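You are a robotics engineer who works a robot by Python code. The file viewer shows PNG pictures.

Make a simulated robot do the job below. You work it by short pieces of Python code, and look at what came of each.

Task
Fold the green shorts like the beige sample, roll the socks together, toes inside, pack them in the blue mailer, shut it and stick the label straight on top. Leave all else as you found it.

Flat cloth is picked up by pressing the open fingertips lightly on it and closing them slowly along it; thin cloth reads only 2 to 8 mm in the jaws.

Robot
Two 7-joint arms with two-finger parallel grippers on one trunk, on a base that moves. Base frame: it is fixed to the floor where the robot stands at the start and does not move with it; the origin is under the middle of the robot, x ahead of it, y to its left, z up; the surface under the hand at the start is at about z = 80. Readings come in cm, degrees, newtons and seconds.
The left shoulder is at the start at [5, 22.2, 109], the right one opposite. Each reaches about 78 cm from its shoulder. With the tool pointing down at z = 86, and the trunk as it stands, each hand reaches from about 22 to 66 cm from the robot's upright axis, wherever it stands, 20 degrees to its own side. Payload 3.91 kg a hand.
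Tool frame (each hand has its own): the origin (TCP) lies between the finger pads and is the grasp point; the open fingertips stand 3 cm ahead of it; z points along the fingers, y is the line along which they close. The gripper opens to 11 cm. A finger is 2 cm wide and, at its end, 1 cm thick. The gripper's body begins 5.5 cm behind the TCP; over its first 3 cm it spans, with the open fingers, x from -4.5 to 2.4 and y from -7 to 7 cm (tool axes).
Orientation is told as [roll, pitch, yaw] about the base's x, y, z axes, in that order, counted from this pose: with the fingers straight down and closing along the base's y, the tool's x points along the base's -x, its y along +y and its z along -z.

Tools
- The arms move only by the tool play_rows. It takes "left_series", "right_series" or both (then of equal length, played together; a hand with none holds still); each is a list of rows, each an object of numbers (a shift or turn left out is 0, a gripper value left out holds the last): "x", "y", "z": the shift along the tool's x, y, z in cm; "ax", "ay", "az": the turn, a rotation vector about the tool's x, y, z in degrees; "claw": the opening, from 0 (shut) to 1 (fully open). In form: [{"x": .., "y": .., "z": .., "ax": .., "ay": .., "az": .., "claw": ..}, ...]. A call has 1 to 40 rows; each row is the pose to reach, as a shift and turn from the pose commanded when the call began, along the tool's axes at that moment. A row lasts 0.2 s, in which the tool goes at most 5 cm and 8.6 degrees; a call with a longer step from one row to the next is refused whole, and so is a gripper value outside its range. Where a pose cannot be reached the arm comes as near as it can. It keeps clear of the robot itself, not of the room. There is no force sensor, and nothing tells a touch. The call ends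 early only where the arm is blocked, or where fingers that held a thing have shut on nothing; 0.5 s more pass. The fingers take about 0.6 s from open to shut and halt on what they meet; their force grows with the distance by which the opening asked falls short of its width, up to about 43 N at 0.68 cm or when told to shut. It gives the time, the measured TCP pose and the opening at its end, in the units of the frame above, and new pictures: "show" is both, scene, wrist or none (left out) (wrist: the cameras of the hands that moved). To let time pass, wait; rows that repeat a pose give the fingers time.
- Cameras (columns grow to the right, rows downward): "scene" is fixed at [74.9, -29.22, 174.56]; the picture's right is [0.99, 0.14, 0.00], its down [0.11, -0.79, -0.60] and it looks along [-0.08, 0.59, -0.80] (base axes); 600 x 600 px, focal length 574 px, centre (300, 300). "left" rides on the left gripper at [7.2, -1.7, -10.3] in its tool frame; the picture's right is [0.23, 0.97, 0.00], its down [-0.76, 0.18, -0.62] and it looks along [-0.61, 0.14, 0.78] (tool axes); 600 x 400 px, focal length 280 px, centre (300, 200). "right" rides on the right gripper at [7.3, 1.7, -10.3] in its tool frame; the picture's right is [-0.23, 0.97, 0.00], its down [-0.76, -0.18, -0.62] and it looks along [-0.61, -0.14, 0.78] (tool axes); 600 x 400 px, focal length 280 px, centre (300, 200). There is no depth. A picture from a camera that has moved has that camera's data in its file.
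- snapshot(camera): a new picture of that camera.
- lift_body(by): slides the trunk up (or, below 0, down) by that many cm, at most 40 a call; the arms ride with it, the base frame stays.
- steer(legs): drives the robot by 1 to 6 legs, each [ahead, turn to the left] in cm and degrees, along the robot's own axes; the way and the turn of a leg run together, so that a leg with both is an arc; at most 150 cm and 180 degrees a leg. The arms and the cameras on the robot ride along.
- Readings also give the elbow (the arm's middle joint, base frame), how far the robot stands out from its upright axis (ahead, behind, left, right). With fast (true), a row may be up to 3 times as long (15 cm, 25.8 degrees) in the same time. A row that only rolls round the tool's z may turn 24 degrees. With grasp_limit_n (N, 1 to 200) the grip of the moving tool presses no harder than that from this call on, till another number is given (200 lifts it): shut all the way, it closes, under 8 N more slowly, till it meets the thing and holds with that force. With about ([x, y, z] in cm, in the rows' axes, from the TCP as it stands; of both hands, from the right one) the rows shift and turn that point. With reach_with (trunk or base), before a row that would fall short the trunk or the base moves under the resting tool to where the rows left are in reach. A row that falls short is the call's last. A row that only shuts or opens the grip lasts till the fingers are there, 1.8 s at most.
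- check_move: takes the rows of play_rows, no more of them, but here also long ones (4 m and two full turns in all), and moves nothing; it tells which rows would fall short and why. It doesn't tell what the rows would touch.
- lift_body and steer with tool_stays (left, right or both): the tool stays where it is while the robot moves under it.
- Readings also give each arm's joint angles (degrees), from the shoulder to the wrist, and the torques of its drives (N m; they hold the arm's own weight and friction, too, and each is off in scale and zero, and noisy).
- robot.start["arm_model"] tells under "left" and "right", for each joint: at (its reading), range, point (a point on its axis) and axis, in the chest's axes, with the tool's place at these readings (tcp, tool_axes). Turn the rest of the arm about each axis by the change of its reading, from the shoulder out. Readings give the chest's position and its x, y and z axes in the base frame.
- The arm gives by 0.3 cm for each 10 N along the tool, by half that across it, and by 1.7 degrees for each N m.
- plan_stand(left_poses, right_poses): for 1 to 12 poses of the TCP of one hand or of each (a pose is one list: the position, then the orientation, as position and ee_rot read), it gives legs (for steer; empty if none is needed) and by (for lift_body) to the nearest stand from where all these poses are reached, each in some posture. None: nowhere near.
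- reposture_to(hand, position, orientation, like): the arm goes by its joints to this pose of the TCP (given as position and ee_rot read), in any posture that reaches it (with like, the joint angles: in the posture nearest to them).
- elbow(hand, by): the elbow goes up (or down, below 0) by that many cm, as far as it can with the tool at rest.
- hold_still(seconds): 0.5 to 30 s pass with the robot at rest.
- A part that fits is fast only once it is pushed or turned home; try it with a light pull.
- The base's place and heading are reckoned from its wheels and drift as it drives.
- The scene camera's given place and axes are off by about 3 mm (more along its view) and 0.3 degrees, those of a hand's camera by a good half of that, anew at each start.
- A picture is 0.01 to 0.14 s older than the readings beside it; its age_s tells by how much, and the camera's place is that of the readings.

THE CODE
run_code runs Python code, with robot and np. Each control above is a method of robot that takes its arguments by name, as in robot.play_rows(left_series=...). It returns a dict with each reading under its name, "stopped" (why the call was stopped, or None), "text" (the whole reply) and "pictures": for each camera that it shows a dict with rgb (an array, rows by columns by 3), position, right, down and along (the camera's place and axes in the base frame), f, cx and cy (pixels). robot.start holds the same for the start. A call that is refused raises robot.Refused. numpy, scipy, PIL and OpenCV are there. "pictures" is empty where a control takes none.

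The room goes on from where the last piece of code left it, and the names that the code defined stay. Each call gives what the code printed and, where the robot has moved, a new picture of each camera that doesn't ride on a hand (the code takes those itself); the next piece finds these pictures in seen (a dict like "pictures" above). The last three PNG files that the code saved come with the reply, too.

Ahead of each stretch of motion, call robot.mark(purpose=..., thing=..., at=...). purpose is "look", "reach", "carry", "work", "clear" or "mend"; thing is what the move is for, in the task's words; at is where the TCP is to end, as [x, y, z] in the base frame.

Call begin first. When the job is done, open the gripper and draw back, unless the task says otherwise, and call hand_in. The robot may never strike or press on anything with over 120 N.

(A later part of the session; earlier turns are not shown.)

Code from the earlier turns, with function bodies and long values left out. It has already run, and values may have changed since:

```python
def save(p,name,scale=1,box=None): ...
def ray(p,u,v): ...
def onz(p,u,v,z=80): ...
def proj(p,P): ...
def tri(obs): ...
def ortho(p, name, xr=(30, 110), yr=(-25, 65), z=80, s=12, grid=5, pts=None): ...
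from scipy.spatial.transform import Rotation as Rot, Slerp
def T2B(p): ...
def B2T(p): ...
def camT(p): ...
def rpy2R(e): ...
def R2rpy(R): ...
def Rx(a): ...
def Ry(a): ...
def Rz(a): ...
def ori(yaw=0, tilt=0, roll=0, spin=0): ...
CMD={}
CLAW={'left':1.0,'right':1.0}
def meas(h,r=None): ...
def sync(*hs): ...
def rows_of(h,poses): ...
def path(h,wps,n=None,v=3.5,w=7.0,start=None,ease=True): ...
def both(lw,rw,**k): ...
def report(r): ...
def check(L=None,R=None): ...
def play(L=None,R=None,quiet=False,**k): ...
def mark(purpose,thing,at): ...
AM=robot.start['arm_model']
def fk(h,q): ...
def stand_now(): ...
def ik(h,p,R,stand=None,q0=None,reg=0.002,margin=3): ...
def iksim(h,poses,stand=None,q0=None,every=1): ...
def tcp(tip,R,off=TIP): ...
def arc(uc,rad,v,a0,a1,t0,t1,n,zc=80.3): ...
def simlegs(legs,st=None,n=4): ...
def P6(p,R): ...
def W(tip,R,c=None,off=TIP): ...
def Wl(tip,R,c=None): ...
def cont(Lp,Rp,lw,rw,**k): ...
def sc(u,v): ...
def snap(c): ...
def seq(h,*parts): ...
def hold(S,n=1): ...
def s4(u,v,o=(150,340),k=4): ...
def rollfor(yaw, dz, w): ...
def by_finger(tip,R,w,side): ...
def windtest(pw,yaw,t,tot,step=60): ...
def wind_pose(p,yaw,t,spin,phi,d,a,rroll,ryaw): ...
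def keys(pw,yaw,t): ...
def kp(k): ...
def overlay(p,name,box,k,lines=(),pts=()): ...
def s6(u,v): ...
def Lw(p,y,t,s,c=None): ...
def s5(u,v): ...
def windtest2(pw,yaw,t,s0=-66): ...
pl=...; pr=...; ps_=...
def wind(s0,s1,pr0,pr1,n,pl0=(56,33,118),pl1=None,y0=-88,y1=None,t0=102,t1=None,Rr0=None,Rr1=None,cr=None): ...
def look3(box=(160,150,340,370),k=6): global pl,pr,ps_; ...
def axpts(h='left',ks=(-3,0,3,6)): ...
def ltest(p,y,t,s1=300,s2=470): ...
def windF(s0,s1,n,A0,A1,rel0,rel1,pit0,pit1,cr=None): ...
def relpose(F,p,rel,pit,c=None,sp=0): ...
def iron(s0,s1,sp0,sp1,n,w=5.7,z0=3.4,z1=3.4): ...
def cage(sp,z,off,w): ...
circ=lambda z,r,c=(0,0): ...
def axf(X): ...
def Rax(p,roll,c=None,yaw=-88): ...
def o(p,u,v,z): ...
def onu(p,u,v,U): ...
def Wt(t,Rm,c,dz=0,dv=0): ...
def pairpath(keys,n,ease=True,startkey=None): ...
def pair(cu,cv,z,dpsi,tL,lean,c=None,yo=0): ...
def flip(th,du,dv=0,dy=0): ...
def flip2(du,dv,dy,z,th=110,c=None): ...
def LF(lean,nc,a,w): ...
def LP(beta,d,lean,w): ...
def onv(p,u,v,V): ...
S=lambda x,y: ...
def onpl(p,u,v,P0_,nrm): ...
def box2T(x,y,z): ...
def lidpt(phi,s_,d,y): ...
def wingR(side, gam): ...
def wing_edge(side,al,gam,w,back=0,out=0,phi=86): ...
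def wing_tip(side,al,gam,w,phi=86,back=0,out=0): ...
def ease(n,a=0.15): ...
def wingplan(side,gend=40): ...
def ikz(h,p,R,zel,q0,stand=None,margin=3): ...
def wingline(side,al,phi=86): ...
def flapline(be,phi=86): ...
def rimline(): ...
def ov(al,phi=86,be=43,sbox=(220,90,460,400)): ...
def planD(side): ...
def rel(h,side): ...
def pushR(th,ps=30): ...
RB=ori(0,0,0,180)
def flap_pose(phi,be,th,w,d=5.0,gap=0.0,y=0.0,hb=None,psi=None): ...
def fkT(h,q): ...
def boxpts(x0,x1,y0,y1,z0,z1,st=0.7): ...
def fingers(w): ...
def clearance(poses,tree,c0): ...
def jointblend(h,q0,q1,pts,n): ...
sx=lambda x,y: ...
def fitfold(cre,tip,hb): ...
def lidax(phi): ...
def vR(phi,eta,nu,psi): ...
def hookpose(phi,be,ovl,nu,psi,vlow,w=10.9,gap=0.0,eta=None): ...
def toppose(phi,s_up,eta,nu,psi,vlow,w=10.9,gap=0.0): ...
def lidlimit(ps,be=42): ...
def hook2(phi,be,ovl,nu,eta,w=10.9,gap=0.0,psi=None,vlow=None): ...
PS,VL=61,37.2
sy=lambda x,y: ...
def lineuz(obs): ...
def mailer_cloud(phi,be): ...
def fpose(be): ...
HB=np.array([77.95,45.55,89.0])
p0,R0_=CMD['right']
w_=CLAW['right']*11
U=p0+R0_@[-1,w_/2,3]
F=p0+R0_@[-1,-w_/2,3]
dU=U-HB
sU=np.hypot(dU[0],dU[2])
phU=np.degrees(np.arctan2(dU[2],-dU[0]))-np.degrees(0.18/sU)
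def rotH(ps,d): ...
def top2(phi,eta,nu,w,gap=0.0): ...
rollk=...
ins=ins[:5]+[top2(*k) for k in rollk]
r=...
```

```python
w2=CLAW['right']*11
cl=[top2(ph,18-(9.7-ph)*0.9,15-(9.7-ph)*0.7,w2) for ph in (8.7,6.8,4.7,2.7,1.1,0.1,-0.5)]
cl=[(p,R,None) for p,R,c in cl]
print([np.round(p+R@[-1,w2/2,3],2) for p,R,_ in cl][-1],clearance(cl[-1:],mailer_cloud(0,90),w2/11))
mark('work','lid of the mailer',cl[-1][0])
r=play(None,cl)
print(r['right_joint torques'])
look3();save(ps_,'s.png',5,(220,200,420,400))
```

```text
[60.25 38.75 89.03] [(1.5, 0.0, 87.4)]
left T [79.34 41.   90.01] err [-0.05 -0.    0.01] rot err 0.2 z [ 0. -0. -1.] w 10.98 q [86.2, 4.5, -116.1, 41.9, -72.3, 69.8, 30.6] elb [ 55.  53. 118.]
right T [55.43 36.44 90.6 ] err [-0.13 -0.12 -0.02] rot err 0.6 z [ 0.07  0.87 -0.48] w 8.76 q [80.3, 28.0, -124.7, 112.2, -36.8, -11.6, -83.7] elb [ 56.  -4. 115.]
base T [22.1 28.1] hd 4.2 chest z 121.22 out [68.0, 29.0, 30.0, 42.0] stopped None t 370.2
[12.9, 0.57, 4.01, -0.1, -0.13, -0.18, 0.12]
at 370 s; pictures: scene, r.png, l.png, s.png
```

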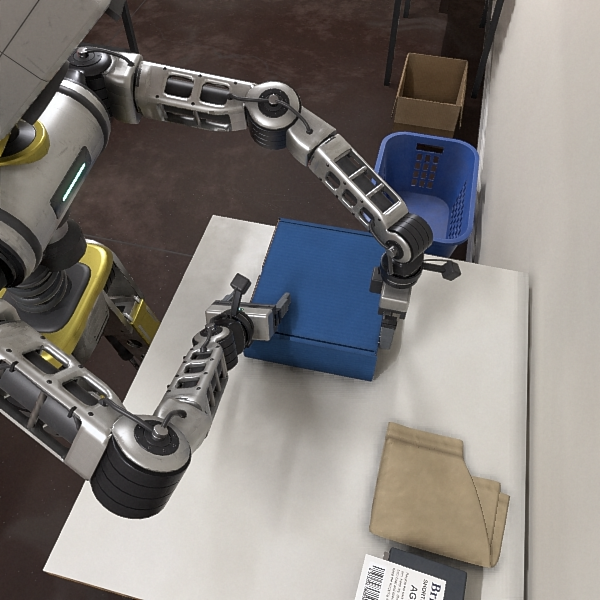

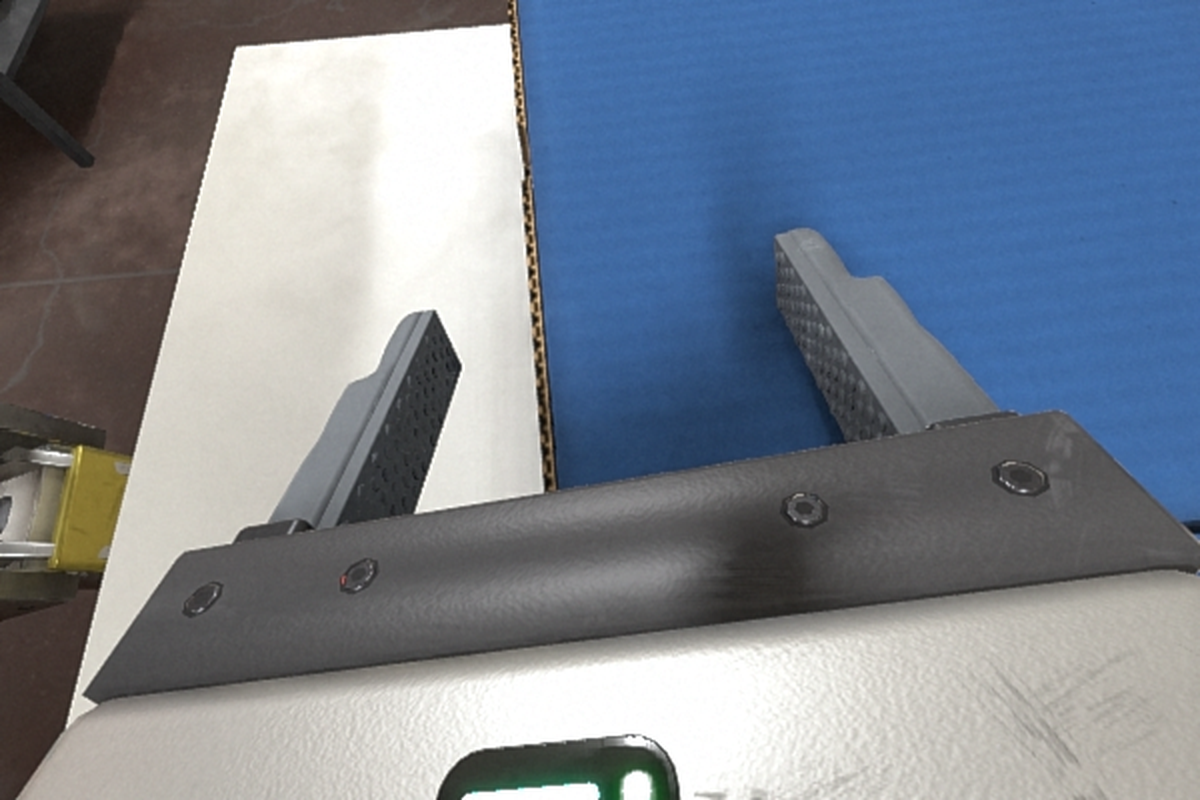

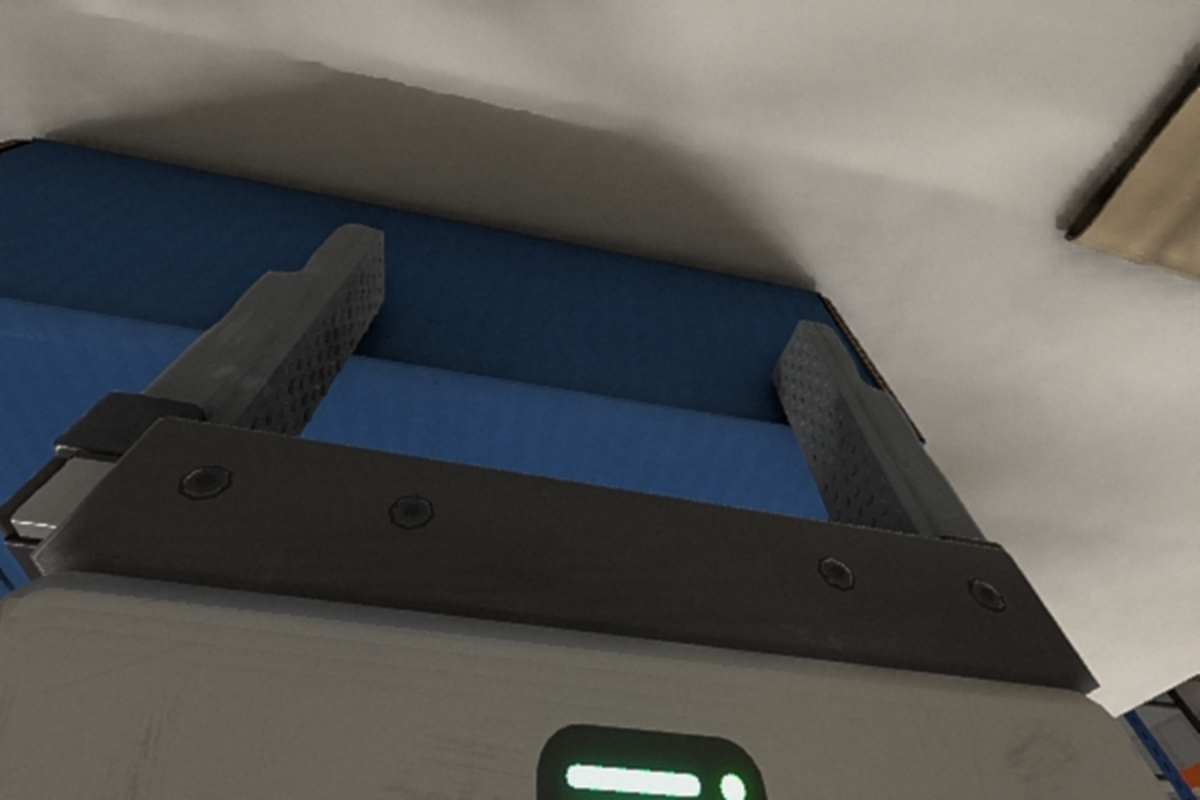

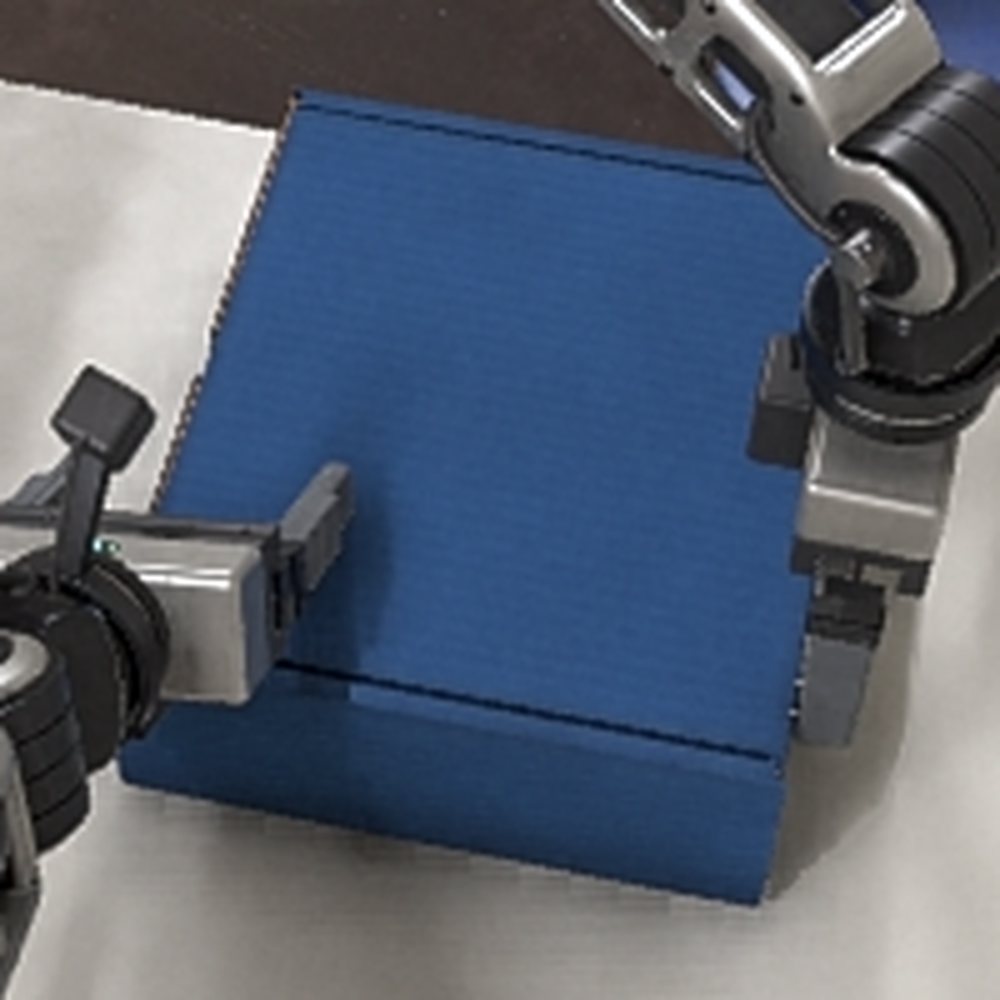

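```python
save(ps_,'s.png',6,(340,520,500,600))
def labR(yaw,pitch,side,hd=0):
    # fingers along yaw(+hd), pads tilted by pitch about the label's width; side=+1: camera to the left
    z=np.array([np.cos(np.radians(hd)),np.sin(np.radians(hd)),0]);x=side*np.array([-z[1],z[0],0]);y=np.cross(z,x)
    return Rz(yaw)@Rot.from_euler('y',pitch,degrees=True).as_matrix()@np.stack([x,y,z],1)
rng=np.random.default_rng(0)
def allik(h,p,R,stand=None,n=14):
    lo,hi=np.array(AM[h]['range']).T;out=[]
    for zel in (105,115,125,135):
        best=None
        for k in range(n):
            q,e1,e2,pts=ikz(h,p,R,zel,rng.uniform(lo,hi)*0.8,stand)
            if e1<0.1 and e2<0.5:
                m=np.minimum(q-lo,hi-q).min();key_=(round(q[5])>0,)
                if not any(np.abs(q-o_[0]).max()<8 for o_ in out): out.append((q,m,pts[3]))
    return out
for side in (1,-1):
    for nm,tip,yaw,pt in (('pick',[84.3,-4.4,87.4],-4.5,20),('place',[62.3,45.7,90.5],0.9,20),('place',[62.3,45.7,90.5],0.9,35)):
        R=labR(yaw,pt,side);p=np.array(tip)-R[:,2]*3
        print(side,nm,pt)
        for q,m,e in allik('right',p,R,n=5): print('    ',np.round(q).astype(int),round(m),np.round(e))
```

```text
1 pick 20
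     [ 27  54 -54  89 156  35   4] 8 [ 40. -16. 105.]
     [  26  -20   52   89 -154   43 -155] 3 [42. 16. 96.]
     [ 78 -20 128  89  11 -61 -37] 3 [ 56.  17. 114.]
     [ 18  48 -37  89 -20 -32 169] 3 [ 38. -14. 102.]
     [  73   56 -119   89  -25  -47 -139] 28 [ 48. -16. 115.]
     [ 26 -20  52  89  26 -43  24] 3 [42. 16. 96.]
     [  88   47 -144   89  -22  -52 -124] 3 [ 51. -13. 119.]
     [  88   47 -144   89  157   52   56] 3 [ 51. -13. 119.]
1 place 20
     [  56  -18 -110   80   -7 -105 -161] 5 [ 50.  19. 105.]
     [  7 -20 -65  80 113  75 -18] 3 [32. 18. 94.]
     [ 21 -15 -78  81 -51 -88 169] 3 [39. 17. 95.]
     [  7 -20 -65  80 -67 -75 162] 3 [32. 18. 94.]
     [  47  -15 -102   80  161  103   10] 3 [ 48.  18. 102.]
1 place 35
     [ 38 -14 -84  85 161 100  -7] 3 [46. 17. 99.]
     [  68  -18 -109   85 -161  100   23] 3 [ 53.  19. 110.]
     [ 34 -15 -80  85 -24 -98 169] 3 [44. 17. 98.]
     [  74  -20 -114   85 -153   97   30] 3 [ 54.  20. 113.]
-1 pick 20
     [ 78 -20 128  89  11 -61 143] 3 [ 56.  17. 114.]
     [ 18  48 -37  89 160  32 169] 3 [ 38. -14. 102.]
     [ 27  54 -53  89 -24 -35   4] 55 [ 40. -16. 105.]
     [  73   56 -119   89  155   47 -139] 9 [ 48. -16. 115.]
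     [  72   56 -119   89  -25  -47   40] 28 [ 47. -16. 115.]
     [  88   47 -144   89  -23  -52   56] 3 [ 51. -13. 119.]
     [  88   47 -144   89  157   52 -124] 3 [ 51. -13. 119.]
-1 place 20
     [  56  -18 -110   80   -7 -105   19] 5 [ 50.  19. 105.]
     [ 21 -15 -78  80 129  88 169] 3 [39. 17. 95.]
     [  62  -20 -115   81    2 -105   25] 3 [ 51.  20. 108.]
     [  8 -20 -65  80 -67 -76 -18] 3 [32. 18. 94.]
-1 place 35
     [ 34 -15 -80  85 156  98 169] 3 [44. 17. 98.]
     [  55  -15  -98   85    3 -102   11] 8 [ 51.  17. 105.]
     [  74  -20 -114   85   27  -97   30] 3 [ 54.  20. 113.]
     [  75  -20 -114   85 -152   97 -150] 3 [ 54.  20. 113.]
at 370 s; pictures: s.png
```

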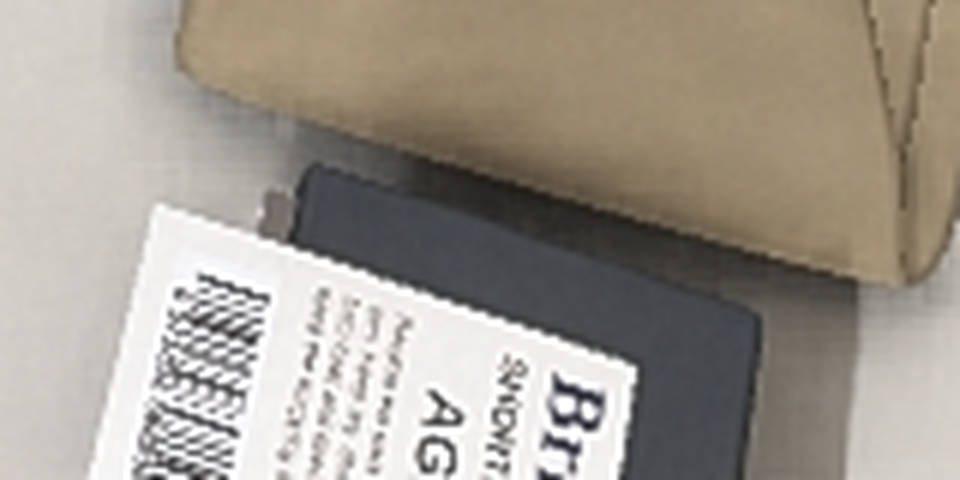

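```python
HD=12
RL=labR(-4.5,20,-1,HD)
tipg=np.array([84.0,-4.4,87.6]);pre=tipg-RL[:,2]*3-RL[:,2]*8+[0,0,0.3]
p0,R0_=CMD['right'];sl_=Slerp([0,1],Rot.from_matrix([R0_,RL]))
gr=path('right',[(p0+[0.2,-2.5,3.5],sl_(0.08).as_matrix(),7.5/11),(np.array([61,13,98.]),sl_(0.55).as_matrix(),5.5/11),(pre,RL,5/11)])
gl=path('left',[(np.array([80.0,42.5,95.]),RB,1.0),(np.array([77.5,53,101.]),RB,7/11),(np.array([73,61,102.]),RB,4.5/11)],n=14)
print(len(gr),pre);tc=mailer_cloud(0,90);print(clearance(gr[:8],tc,.8))
r=check(gl+[gl[-1]]*(len(gr)-len(gl)),gr)
if 'every row' in r['text']:
    mark('reach','label',pre)
    r=play(gl,gr)
    look3((200,190,440,400),4)
```

```text
27 [73.74099093 -5.88669902 91.58000801]
[(1.7, 0.2, 87.7), (2.2, 0.7, 88.5), (3.1, 1.7, 89.9), (4.3, 2.6, 91.4), (5.5, 3.4, 92.1), (7.0, 3.8, 92.3), (8.5, 4.3, 92.3), (10.0, 5.5, 92.4)]
every row is in reach
left T [ 72.95  60.99 102.01] err [-0.05 -0.01  0.01] rot err 0.2 z [-0.  0. -1.] w 4.62 q [106.3, 42.2, -117.8, 75.7, -73.9, 77.3, 24.2] elb [ 47.  71. 127.]
right T [73.89 -5.94 91.83] err [ 0.14 -0.05  0.25] rot err 0.5 z [ 0.93  0.14 -0.33] w 5.19 q [-8.6, 59.0, -14.4, 105.1, -9.7, -17.4, -18.2] elb [ 30. -19. 105.]
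base T [22.1 28.1] hd 4.2 chest z 121.21 out [63.0, 29.0, 48.0, 55.0] stopped None t 376.1
at 376 s; pictures: scene, s.png, r.png, l.png
```

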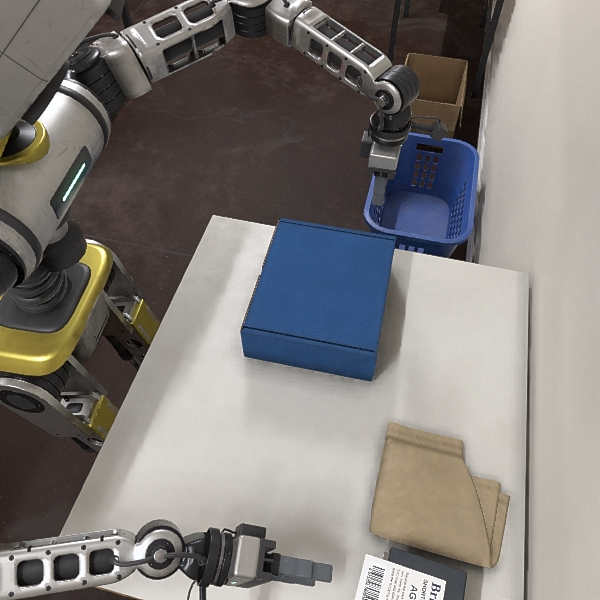

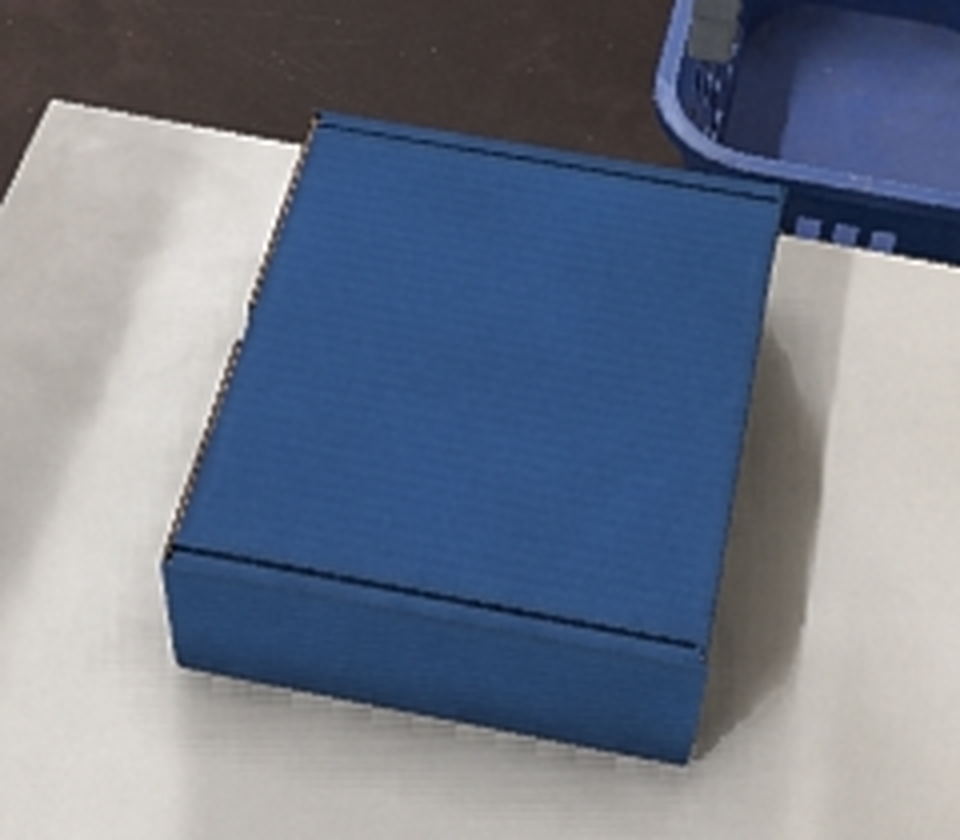

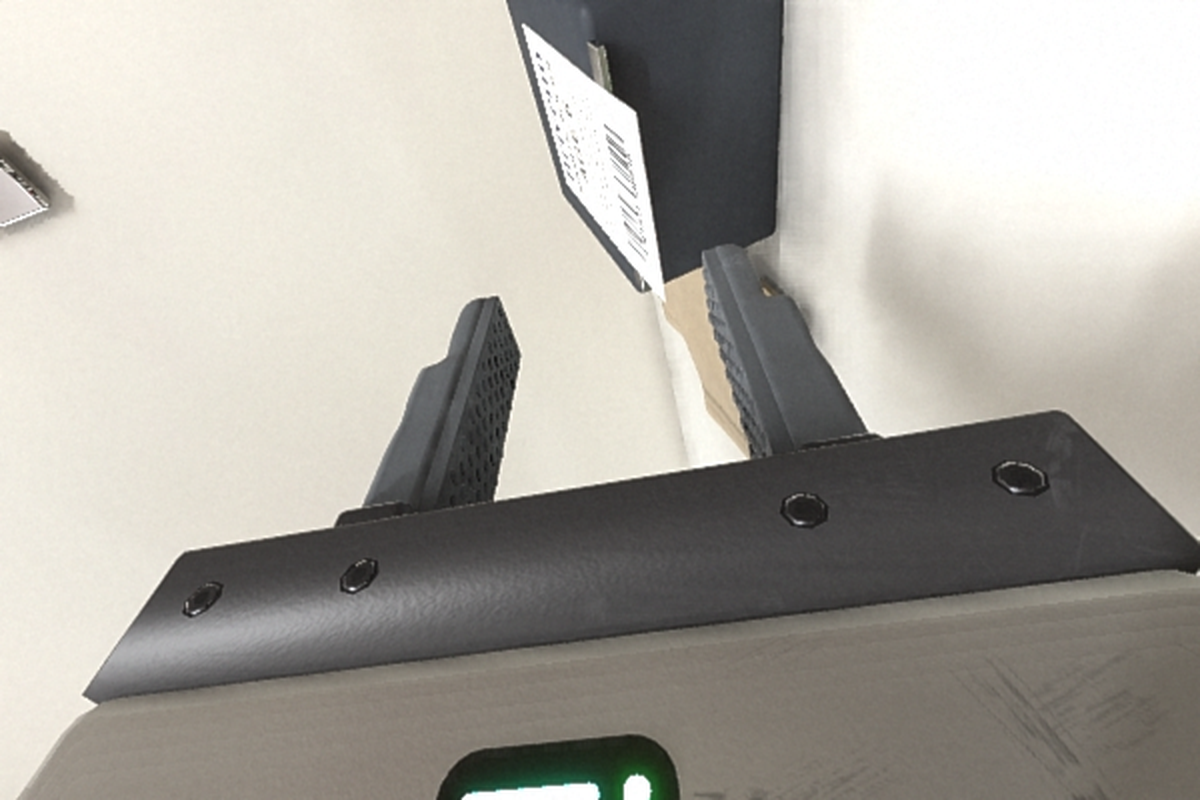

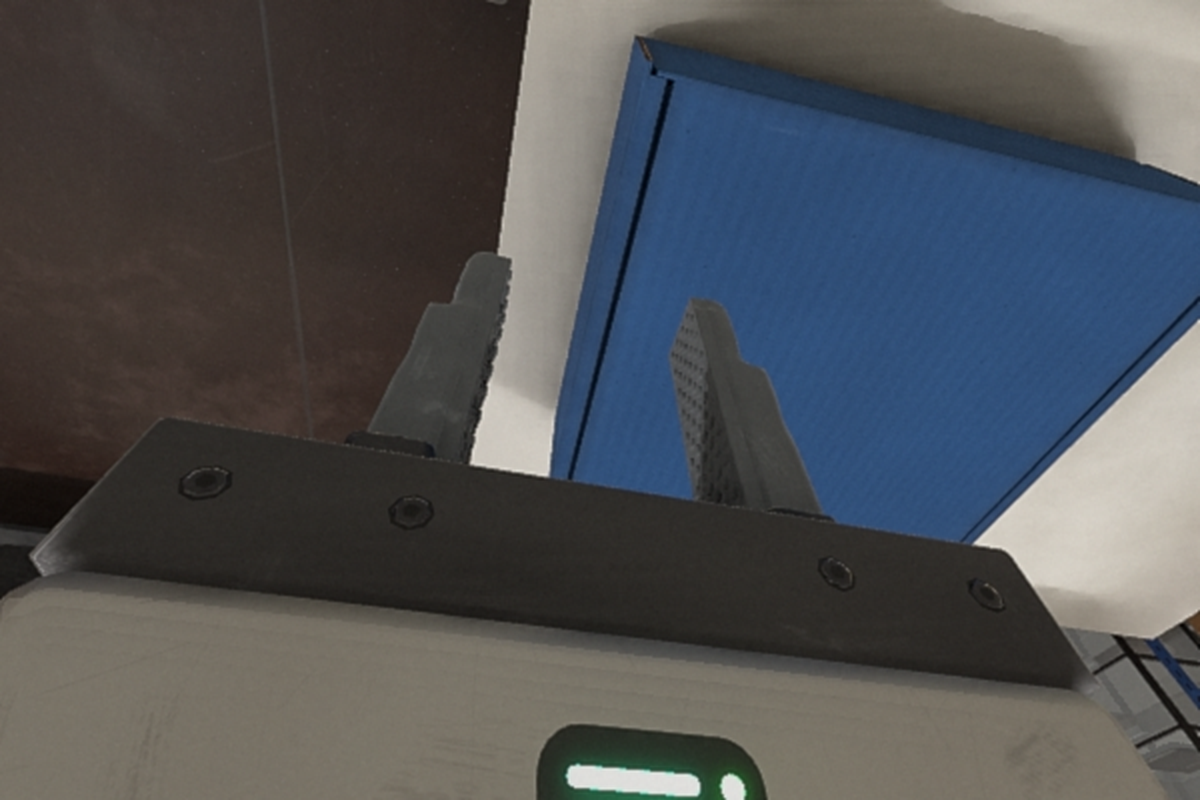

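```python
save(pr,'r.png',7,(240,0,400,170))
NL,e1=tri([(pr,665/2,302/2),(ps_,340+157/6,520+203/6)]);FLc,e2=tri([(pr,565/2,180/2),(ps_,340+638/6,520+365/6)])
print(NL,e1,FLc,e2,np.linalg.norm(NL-FLc))
NR=onz(pr,637/2,113/2,NL[2]);FR=onz(pr,522/2,24/2,FLc[2]);print(NR,FR,np.linalg.norm(NR-NL),np.linalg.norm(FR-FLc))
print('bar ends',tri([(pr,642/2,287/2),(ps_,340+275/6,520+195/6)]),onz(pr,595/2,42/2,NL[2]-0.3))
print('near edge by scene',onz(ps_,340+157/6,520+203/6,NL[2]),onz(ps_,340+88/6,520+478/6,NL[2]))
sz=lambda x,y:(200+x/4,190+y/4)
Q=[onz(ps_,*sz(*p),89.2) for p in ((165,560),(706,661),(785,187),(316,113))];print(np.round(Q,2),np.mean(Q,0))
for a,b in ((0,1),(3,2)): d=Q[b]-Q[a];print(np.degrees(np.arctan2(d[1],d[0])))
for a,b in ((0,3),(1,2)): d=Q[b]-Q[a];print(np.degrees(np.arctan2(-d[0],d[1])))
a,b=onz(pl,671/2,82/2,89.2),onz(pl,571/2,478/2,89.2);print(a,b,np.degrees(np.arctan2((a-b)[1],(a-b)[0])))
a,b=onz(pl,1198/2,298/2,89.2),onz(pl,964/2,540/2,89.2);print(a,b,np.degrees(np.arctan2((a-b)[1],(a-b)[0])))
```

```text
[82.17768834 -0.20306692 87.16234091] [0.02, 0.02] [93.6559602  -1.22237966 87.32597611] [0.22, 0.22] 11.524604112220182
[81.13986155 -8.05048112 87.16234091] [92.46419437 -8.99078658 87.32597611] 7.915743436677055 7.859290798745001
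bar ends (array([84.88324609,  0.64433745, 87.15549353]), [0.03, 0.03]) [84.53311669 -9.33671337 86.86234091]
near edge by scene [82.163693   -0.18272957 87.16234091] [81.65884411 -6.37003459 87.16234091]
[[53.85 31.02 89.2 ]
 [78.19 31.64 89.2 ]
 [77.51 60.3  89.2 ]
 [53.08 59.64 89.2 ]] [65.65666212 45.65226803 89.2       ]
1.4449266916230505
1.5417356699626887
1.552565488153904
1.3647174338972454
[77.27619629 59.36446322 89.2       ] [56.17049149 58.93268034 89.2       ] 1.1720000202946668
[74.33390705 33.15100606 89.2       ] [56.21839181 32.61657967 89.2       ] 1.6897945058945887
at 376 s; pictures: r.png
```

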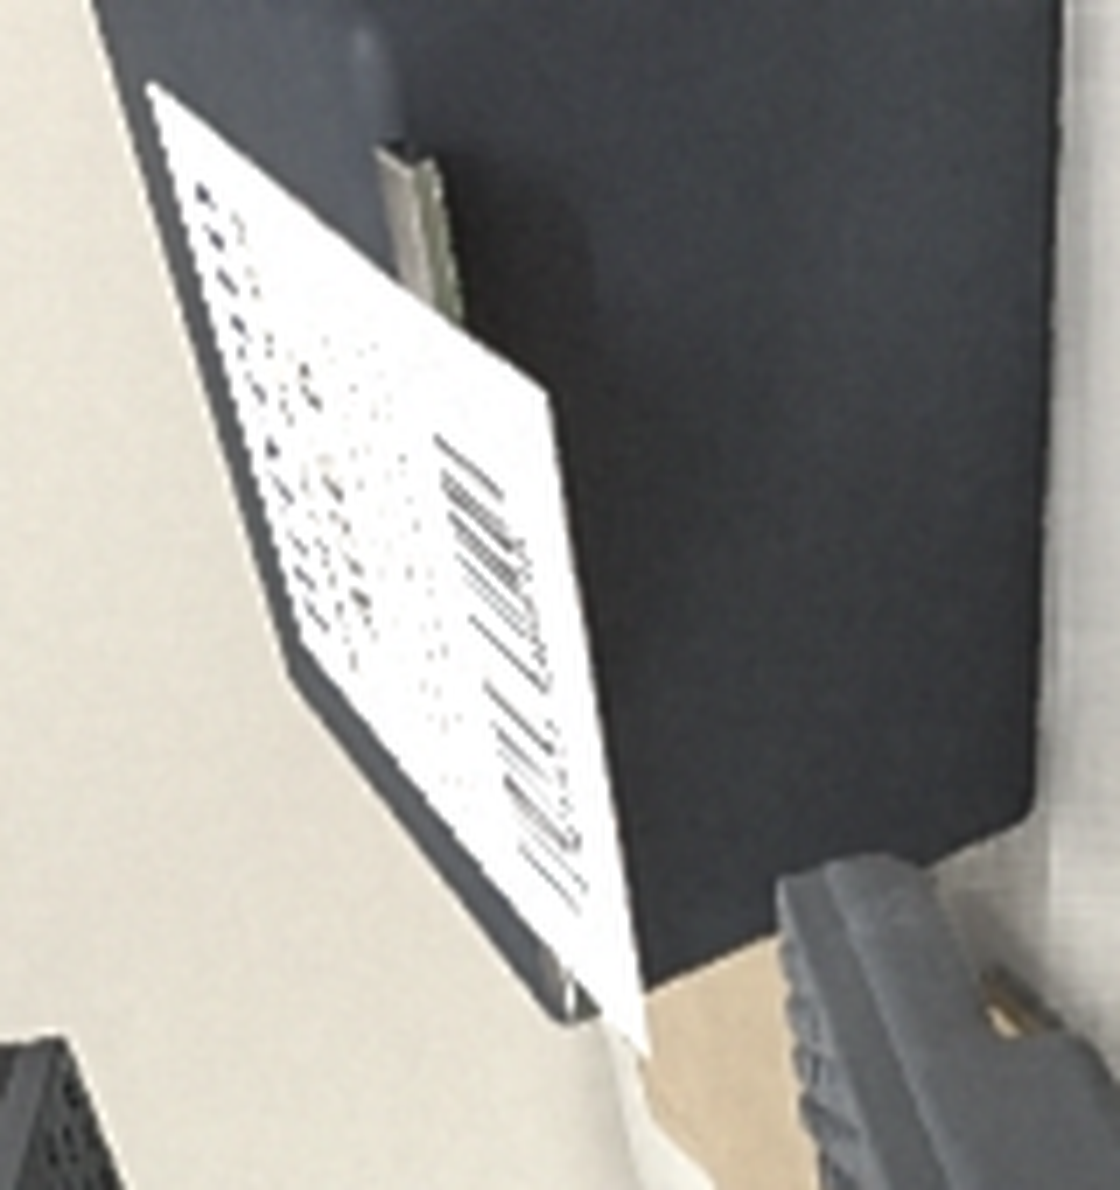

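```python
cam=np.array([7.3,1.7,-10.3]);rt=np.array([-0.23,0.97,0]);dn_=np.array([-0.76,-0.18,-0.62]);al=np.array([-0.61,-0.14,0.78])
def toolray(x,y): return al+rt*(x/2-300)/280+dn_*(y/2-200)/280
for px in ((187,552),(85,695),(1058,411),(1200,570),(100,703),(0,830)):
    d=toolray(*px)
    print(px,[np.round(cam+d*(xx-cam[0])/d[0],2) for xx in (2.4,)],np.round(cam+d*(-5.5-cam[2])/d[2],2))
save(ps_,'s.png',7,(130,500,350,600))
Rm=CMD['right'][1];pm=np.array([73.89,-5.94,91.83])
def bx(x0,x1,y0,y1,z0,z1):
    c=lambda x,y,z: pm+Rm@[x,y,z]
    return [[c(x0,y0,z0),c(x1,y0,z0),c(x1,y0,z1),c(x0,y0,z1),c(x0,y0,z0)],[c(x0,y0,z0),c(x0,y1,z0),c(x0,y1,z1),c(x0,y0,z1)]]
overlay(ps_,'s.png',(130,500,350,600),5,bx(-2.4,2.4,-6.5,6.5,-12,-5.5))
```

```text
(187, 552) [array([ 2.4 , -5.15, -5.66])] [ 2.23 -5.4  -5.5 ]
(85, 695) [array([ 2.4 , -5.21, -7.52])] [ -1.16 -10.23  -5.5 ]
(1058, 411) [array([ 2.4 ,  5.62, -5.67])] [ 2.22  5.76 -5.5 ]
(1200, 570) [array([ 2.4 ,  5.51, -7.63])] [-1.52  8.55 -5.5 ]
(100, 703) [array([ 2.4 , -4.93, -7.63])] [ -1.51 -10.21  -5.5 ]
(0, 830) [array([ 2.4 , -5.12, -8.73])] [ -7.66 -19.11  -5.5 ]
at 376 s; pictures: s.png
```

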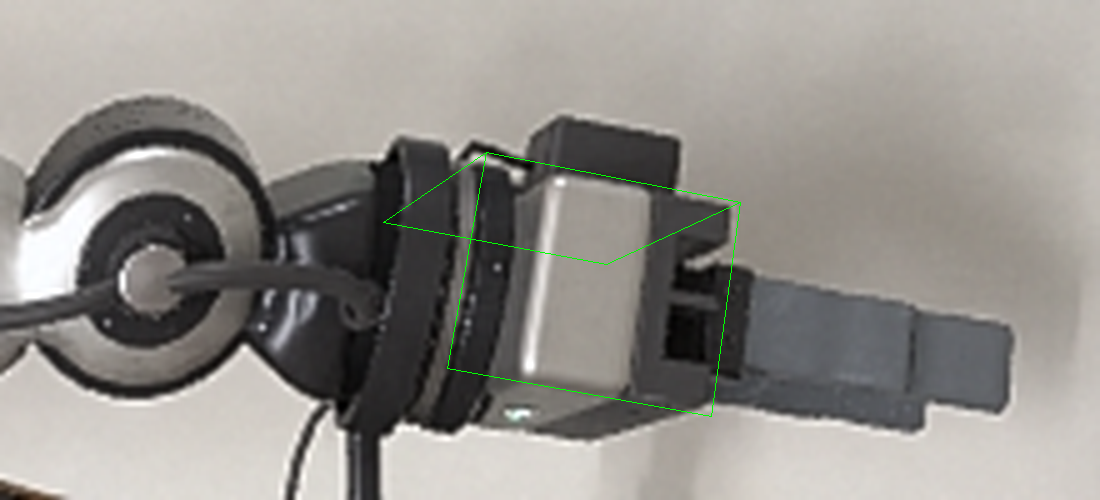

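```python
LY=-5.0;ld=Rz(LY)@np.array([1.,0,0])
RL=labR(LY,2,-1,HD)
tipg=np.array([81.8,-4.15,87.3])+ld*1.6;pg=tipg-RL[:,2]*3
ap=path('right',[(pg-RL[:,2]*3.3+[0,0,0.25],labR(LY,4,-1,HD),3.5/11),(pg,RL,2.5/11)],n=9)
r=check(None,ap)
if 'every row' in r['text']:
    mark('reach','label',pg)
    r=play(None,ap)
    look3((290,510,500,600),5)
```

```text
every row is in reach
left T [ 72.96  60.98 102.01] err [-0.04 -0.02  0.01] rot err 0.2 z [-0.  0. -1.] w 4.62 q [106.3, 42.2, -117.8, 75.7, -73.9, 77.3, 24.3] elb [ 46.  71. 127.]
right T [80.6  -4.57 87.68] err [0.18 0.09 0.28] rot err 0.8 z [ 0.99  0.13 -0.03] w 2.58 q [4.1, 22.9, 1.5, 76.2, -34.1, 11.8, -33.7] elb [34. -5. 94.]
base T [22.1 28.1] hd 4.2 chest z 121.21 out [63.0, 29.0, 48.0, 48.0] stopped None t 378.1
at 378 s; pictures: scene, s.png, r.png, l.png
```

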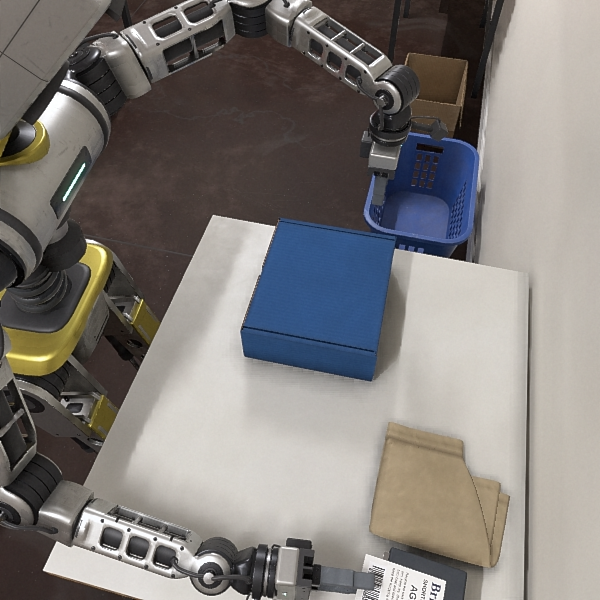

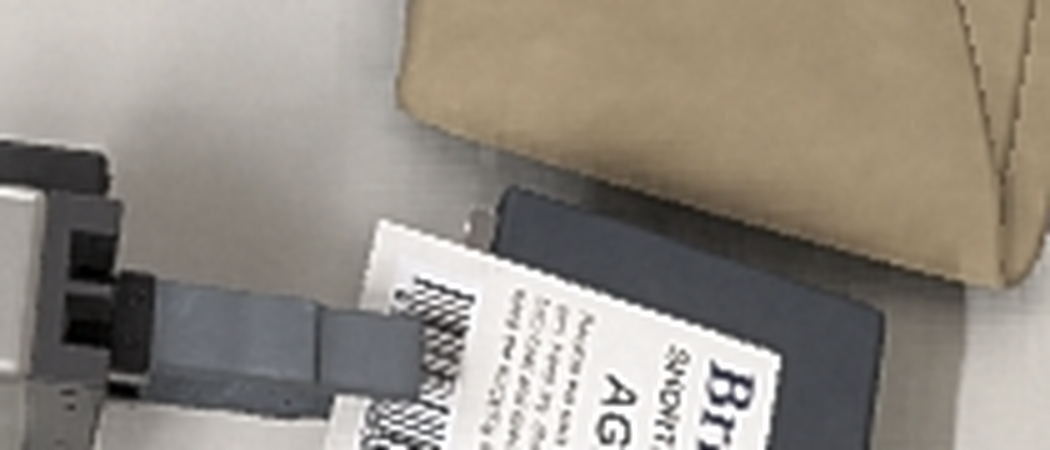

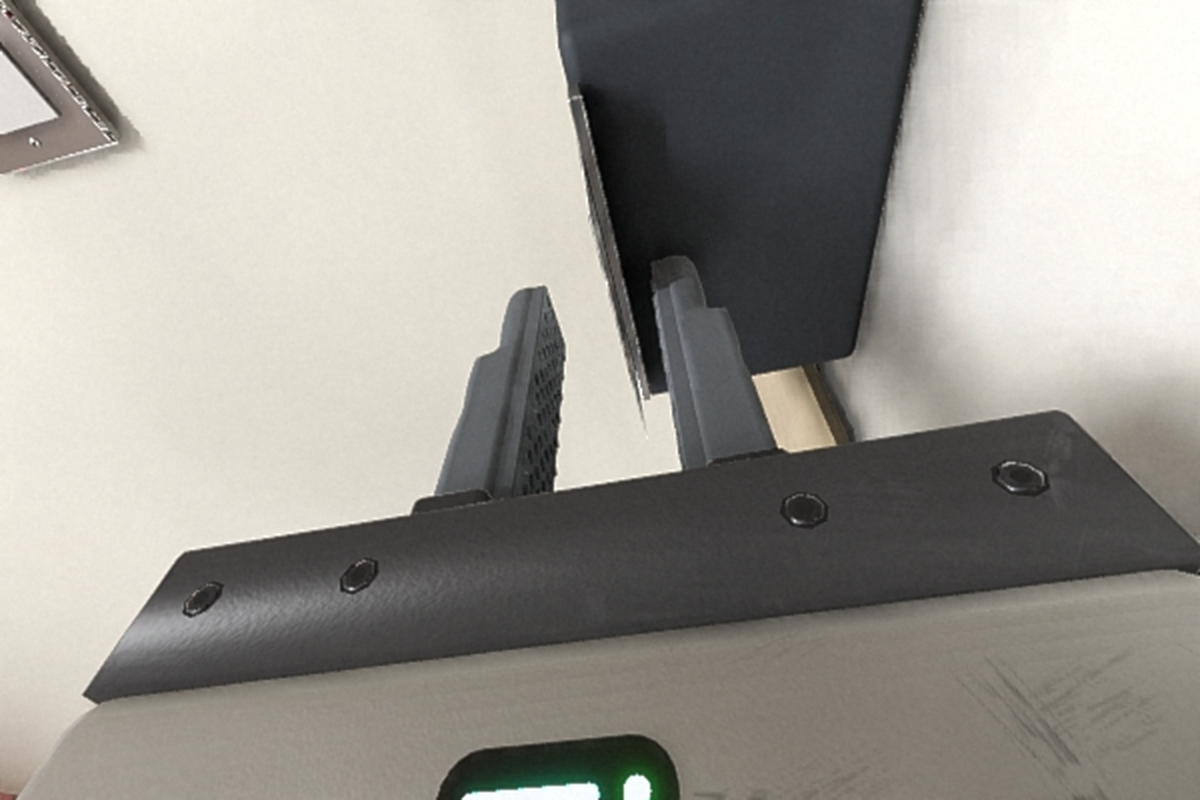

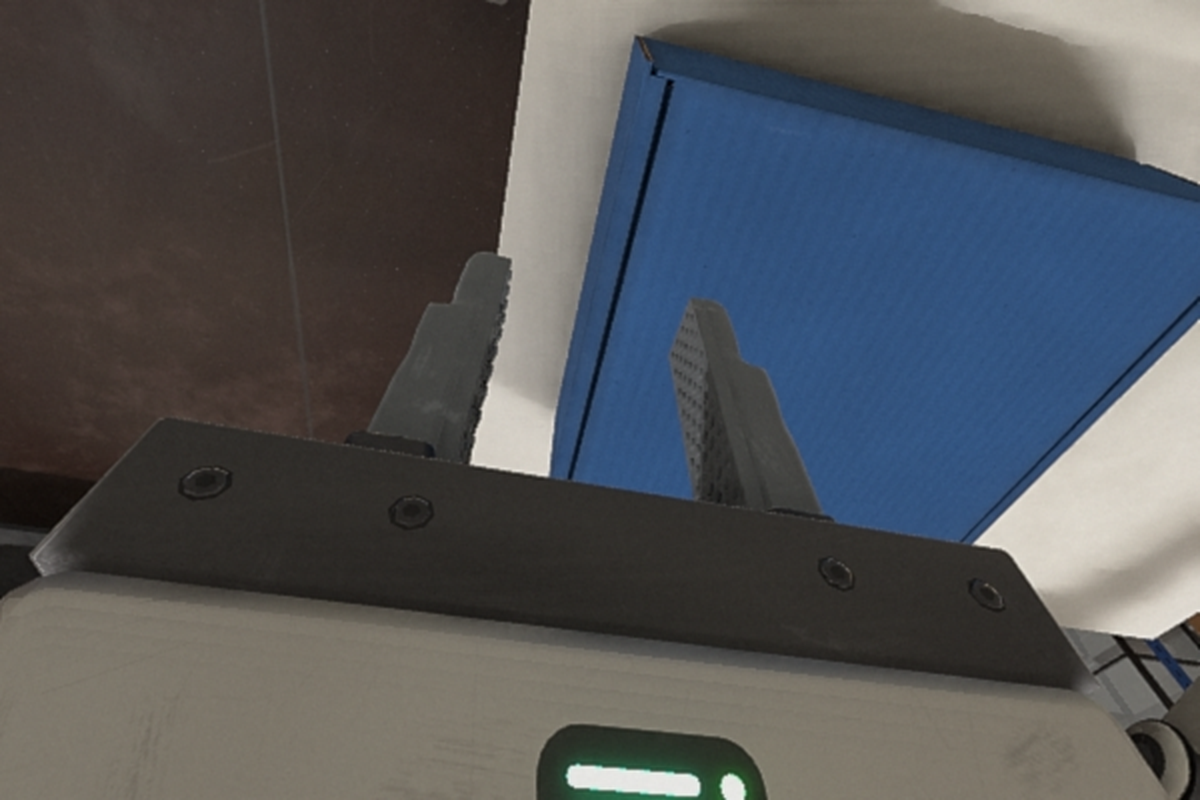

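```python
save(pr,'r.png',6,(240,30,380,240))
print(pr['position'],onv(pr,648/2,440/2,-0.2),onv(pr,647/2,398/2,0.65))
print(meas('right') if 'meas' in globals() else '')
```

```text
[ 71.26368817 -13.04236362  86.29      ] [81.99995345 -0.2        87.16556575] [84.54201518  0.65       87.04304331]
(array([80.59923879, -4.57012103, 87.68      ]), array([[ 0.13052599, -0.02618073,  0.99109915],
       [-0.99144335, -0.00168697,  0.13052676],
       [-0.00174533, -0.9996558 , -0.02617691]]))
at 378 s; pictures: r.png
```

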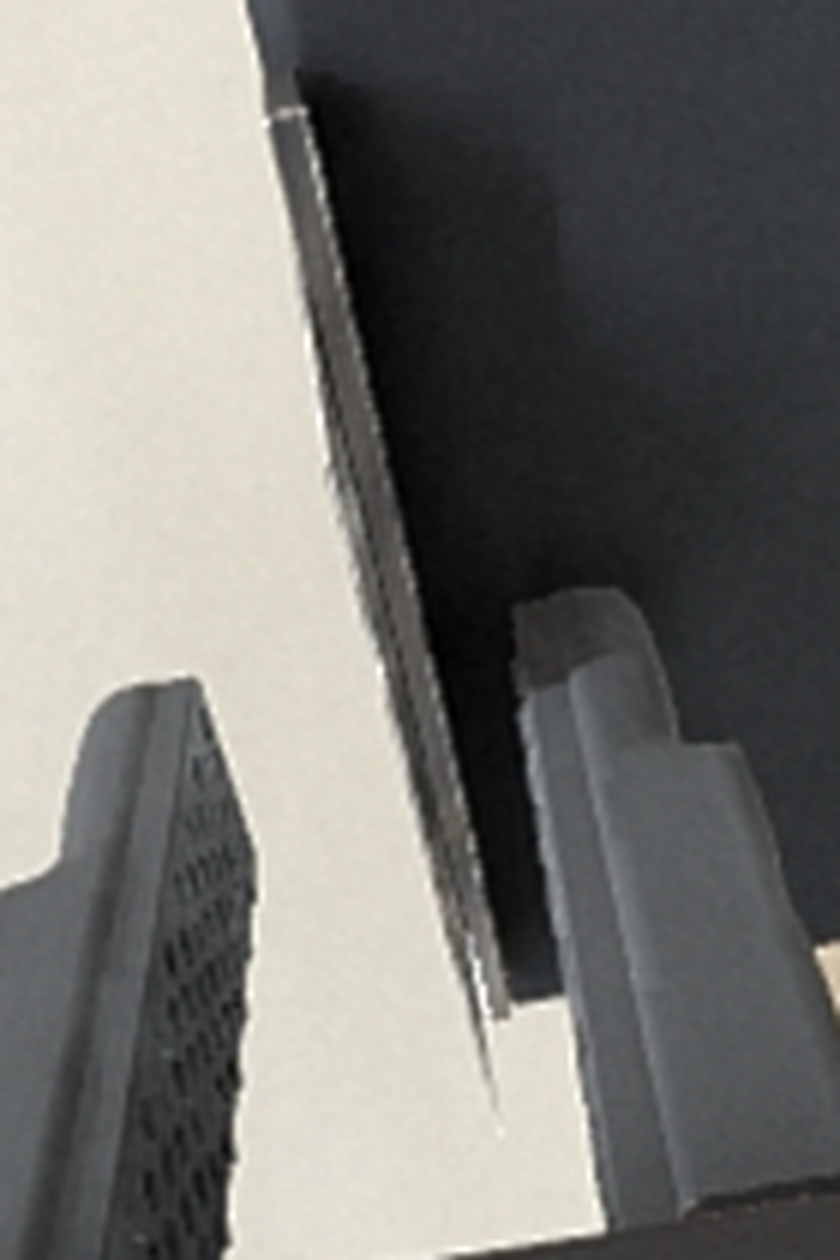

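```python
p1=pg+[0,0,-0.3]
clo=[(p1,RL,1.2/11),(p1,RL,0.0),(p1,RL,0.0)]
far=np.array([93.1,-5.1,87.25])
def peel(a,up=0,back=0):
    Q=Rot.from_rotvec(np.radians(a)*(Rz(LY)@np.array([0,1.,0]))).as_matrix()
    return (far+Q@(p1-far)+[0,0,up]-ld*back,Q@RL,None)
pe_=[peel(1.5),peel(4),peel(7,0.1),peel(9.5,0.7,0.1),peel(10,1.9,0.5),peel(10,3.2,1.2),peel(10,4.0,1.8)]
print(np.round(pe_[-1][0],1),np.round(pe_[-1][1][:,2],2))
mark('work','label',pe_[-1][0])
r=play(None,clo+pe_)
look3((290,490,500,600),5)
```

```text
[78.8 -4.5 93.3] [ 0.97  0.12 -0.2 ]
left T [ 72.96  60.98 102.01] err [-0.04 -0.02  0.01] rot err 0.2 z [-0.  0. -1.] w 4.62 q [106.3, 42.2, -117.8, 75.7, -73.9, 77.3, 24.2] elb [ 47.  71. 127.]
right T [78.91 -4.49 93.53] err [0.12 0.03 0.22] rot err 0.6 z [ 0.97  0.13 -0.2 ] w 0.0 q [3.0, 49.9, -18.0, 97.0, -19.2, -14.7, -18.3] elb [ 33. -16. 102.]
base T [22.1 28.1] hd 4.2 chest z 121.21 out [63.0, 29.0, 48.0, 52.0] stopped None t 381.5
at 382 s; pictures: scene, s.png, r.png, l.png
```

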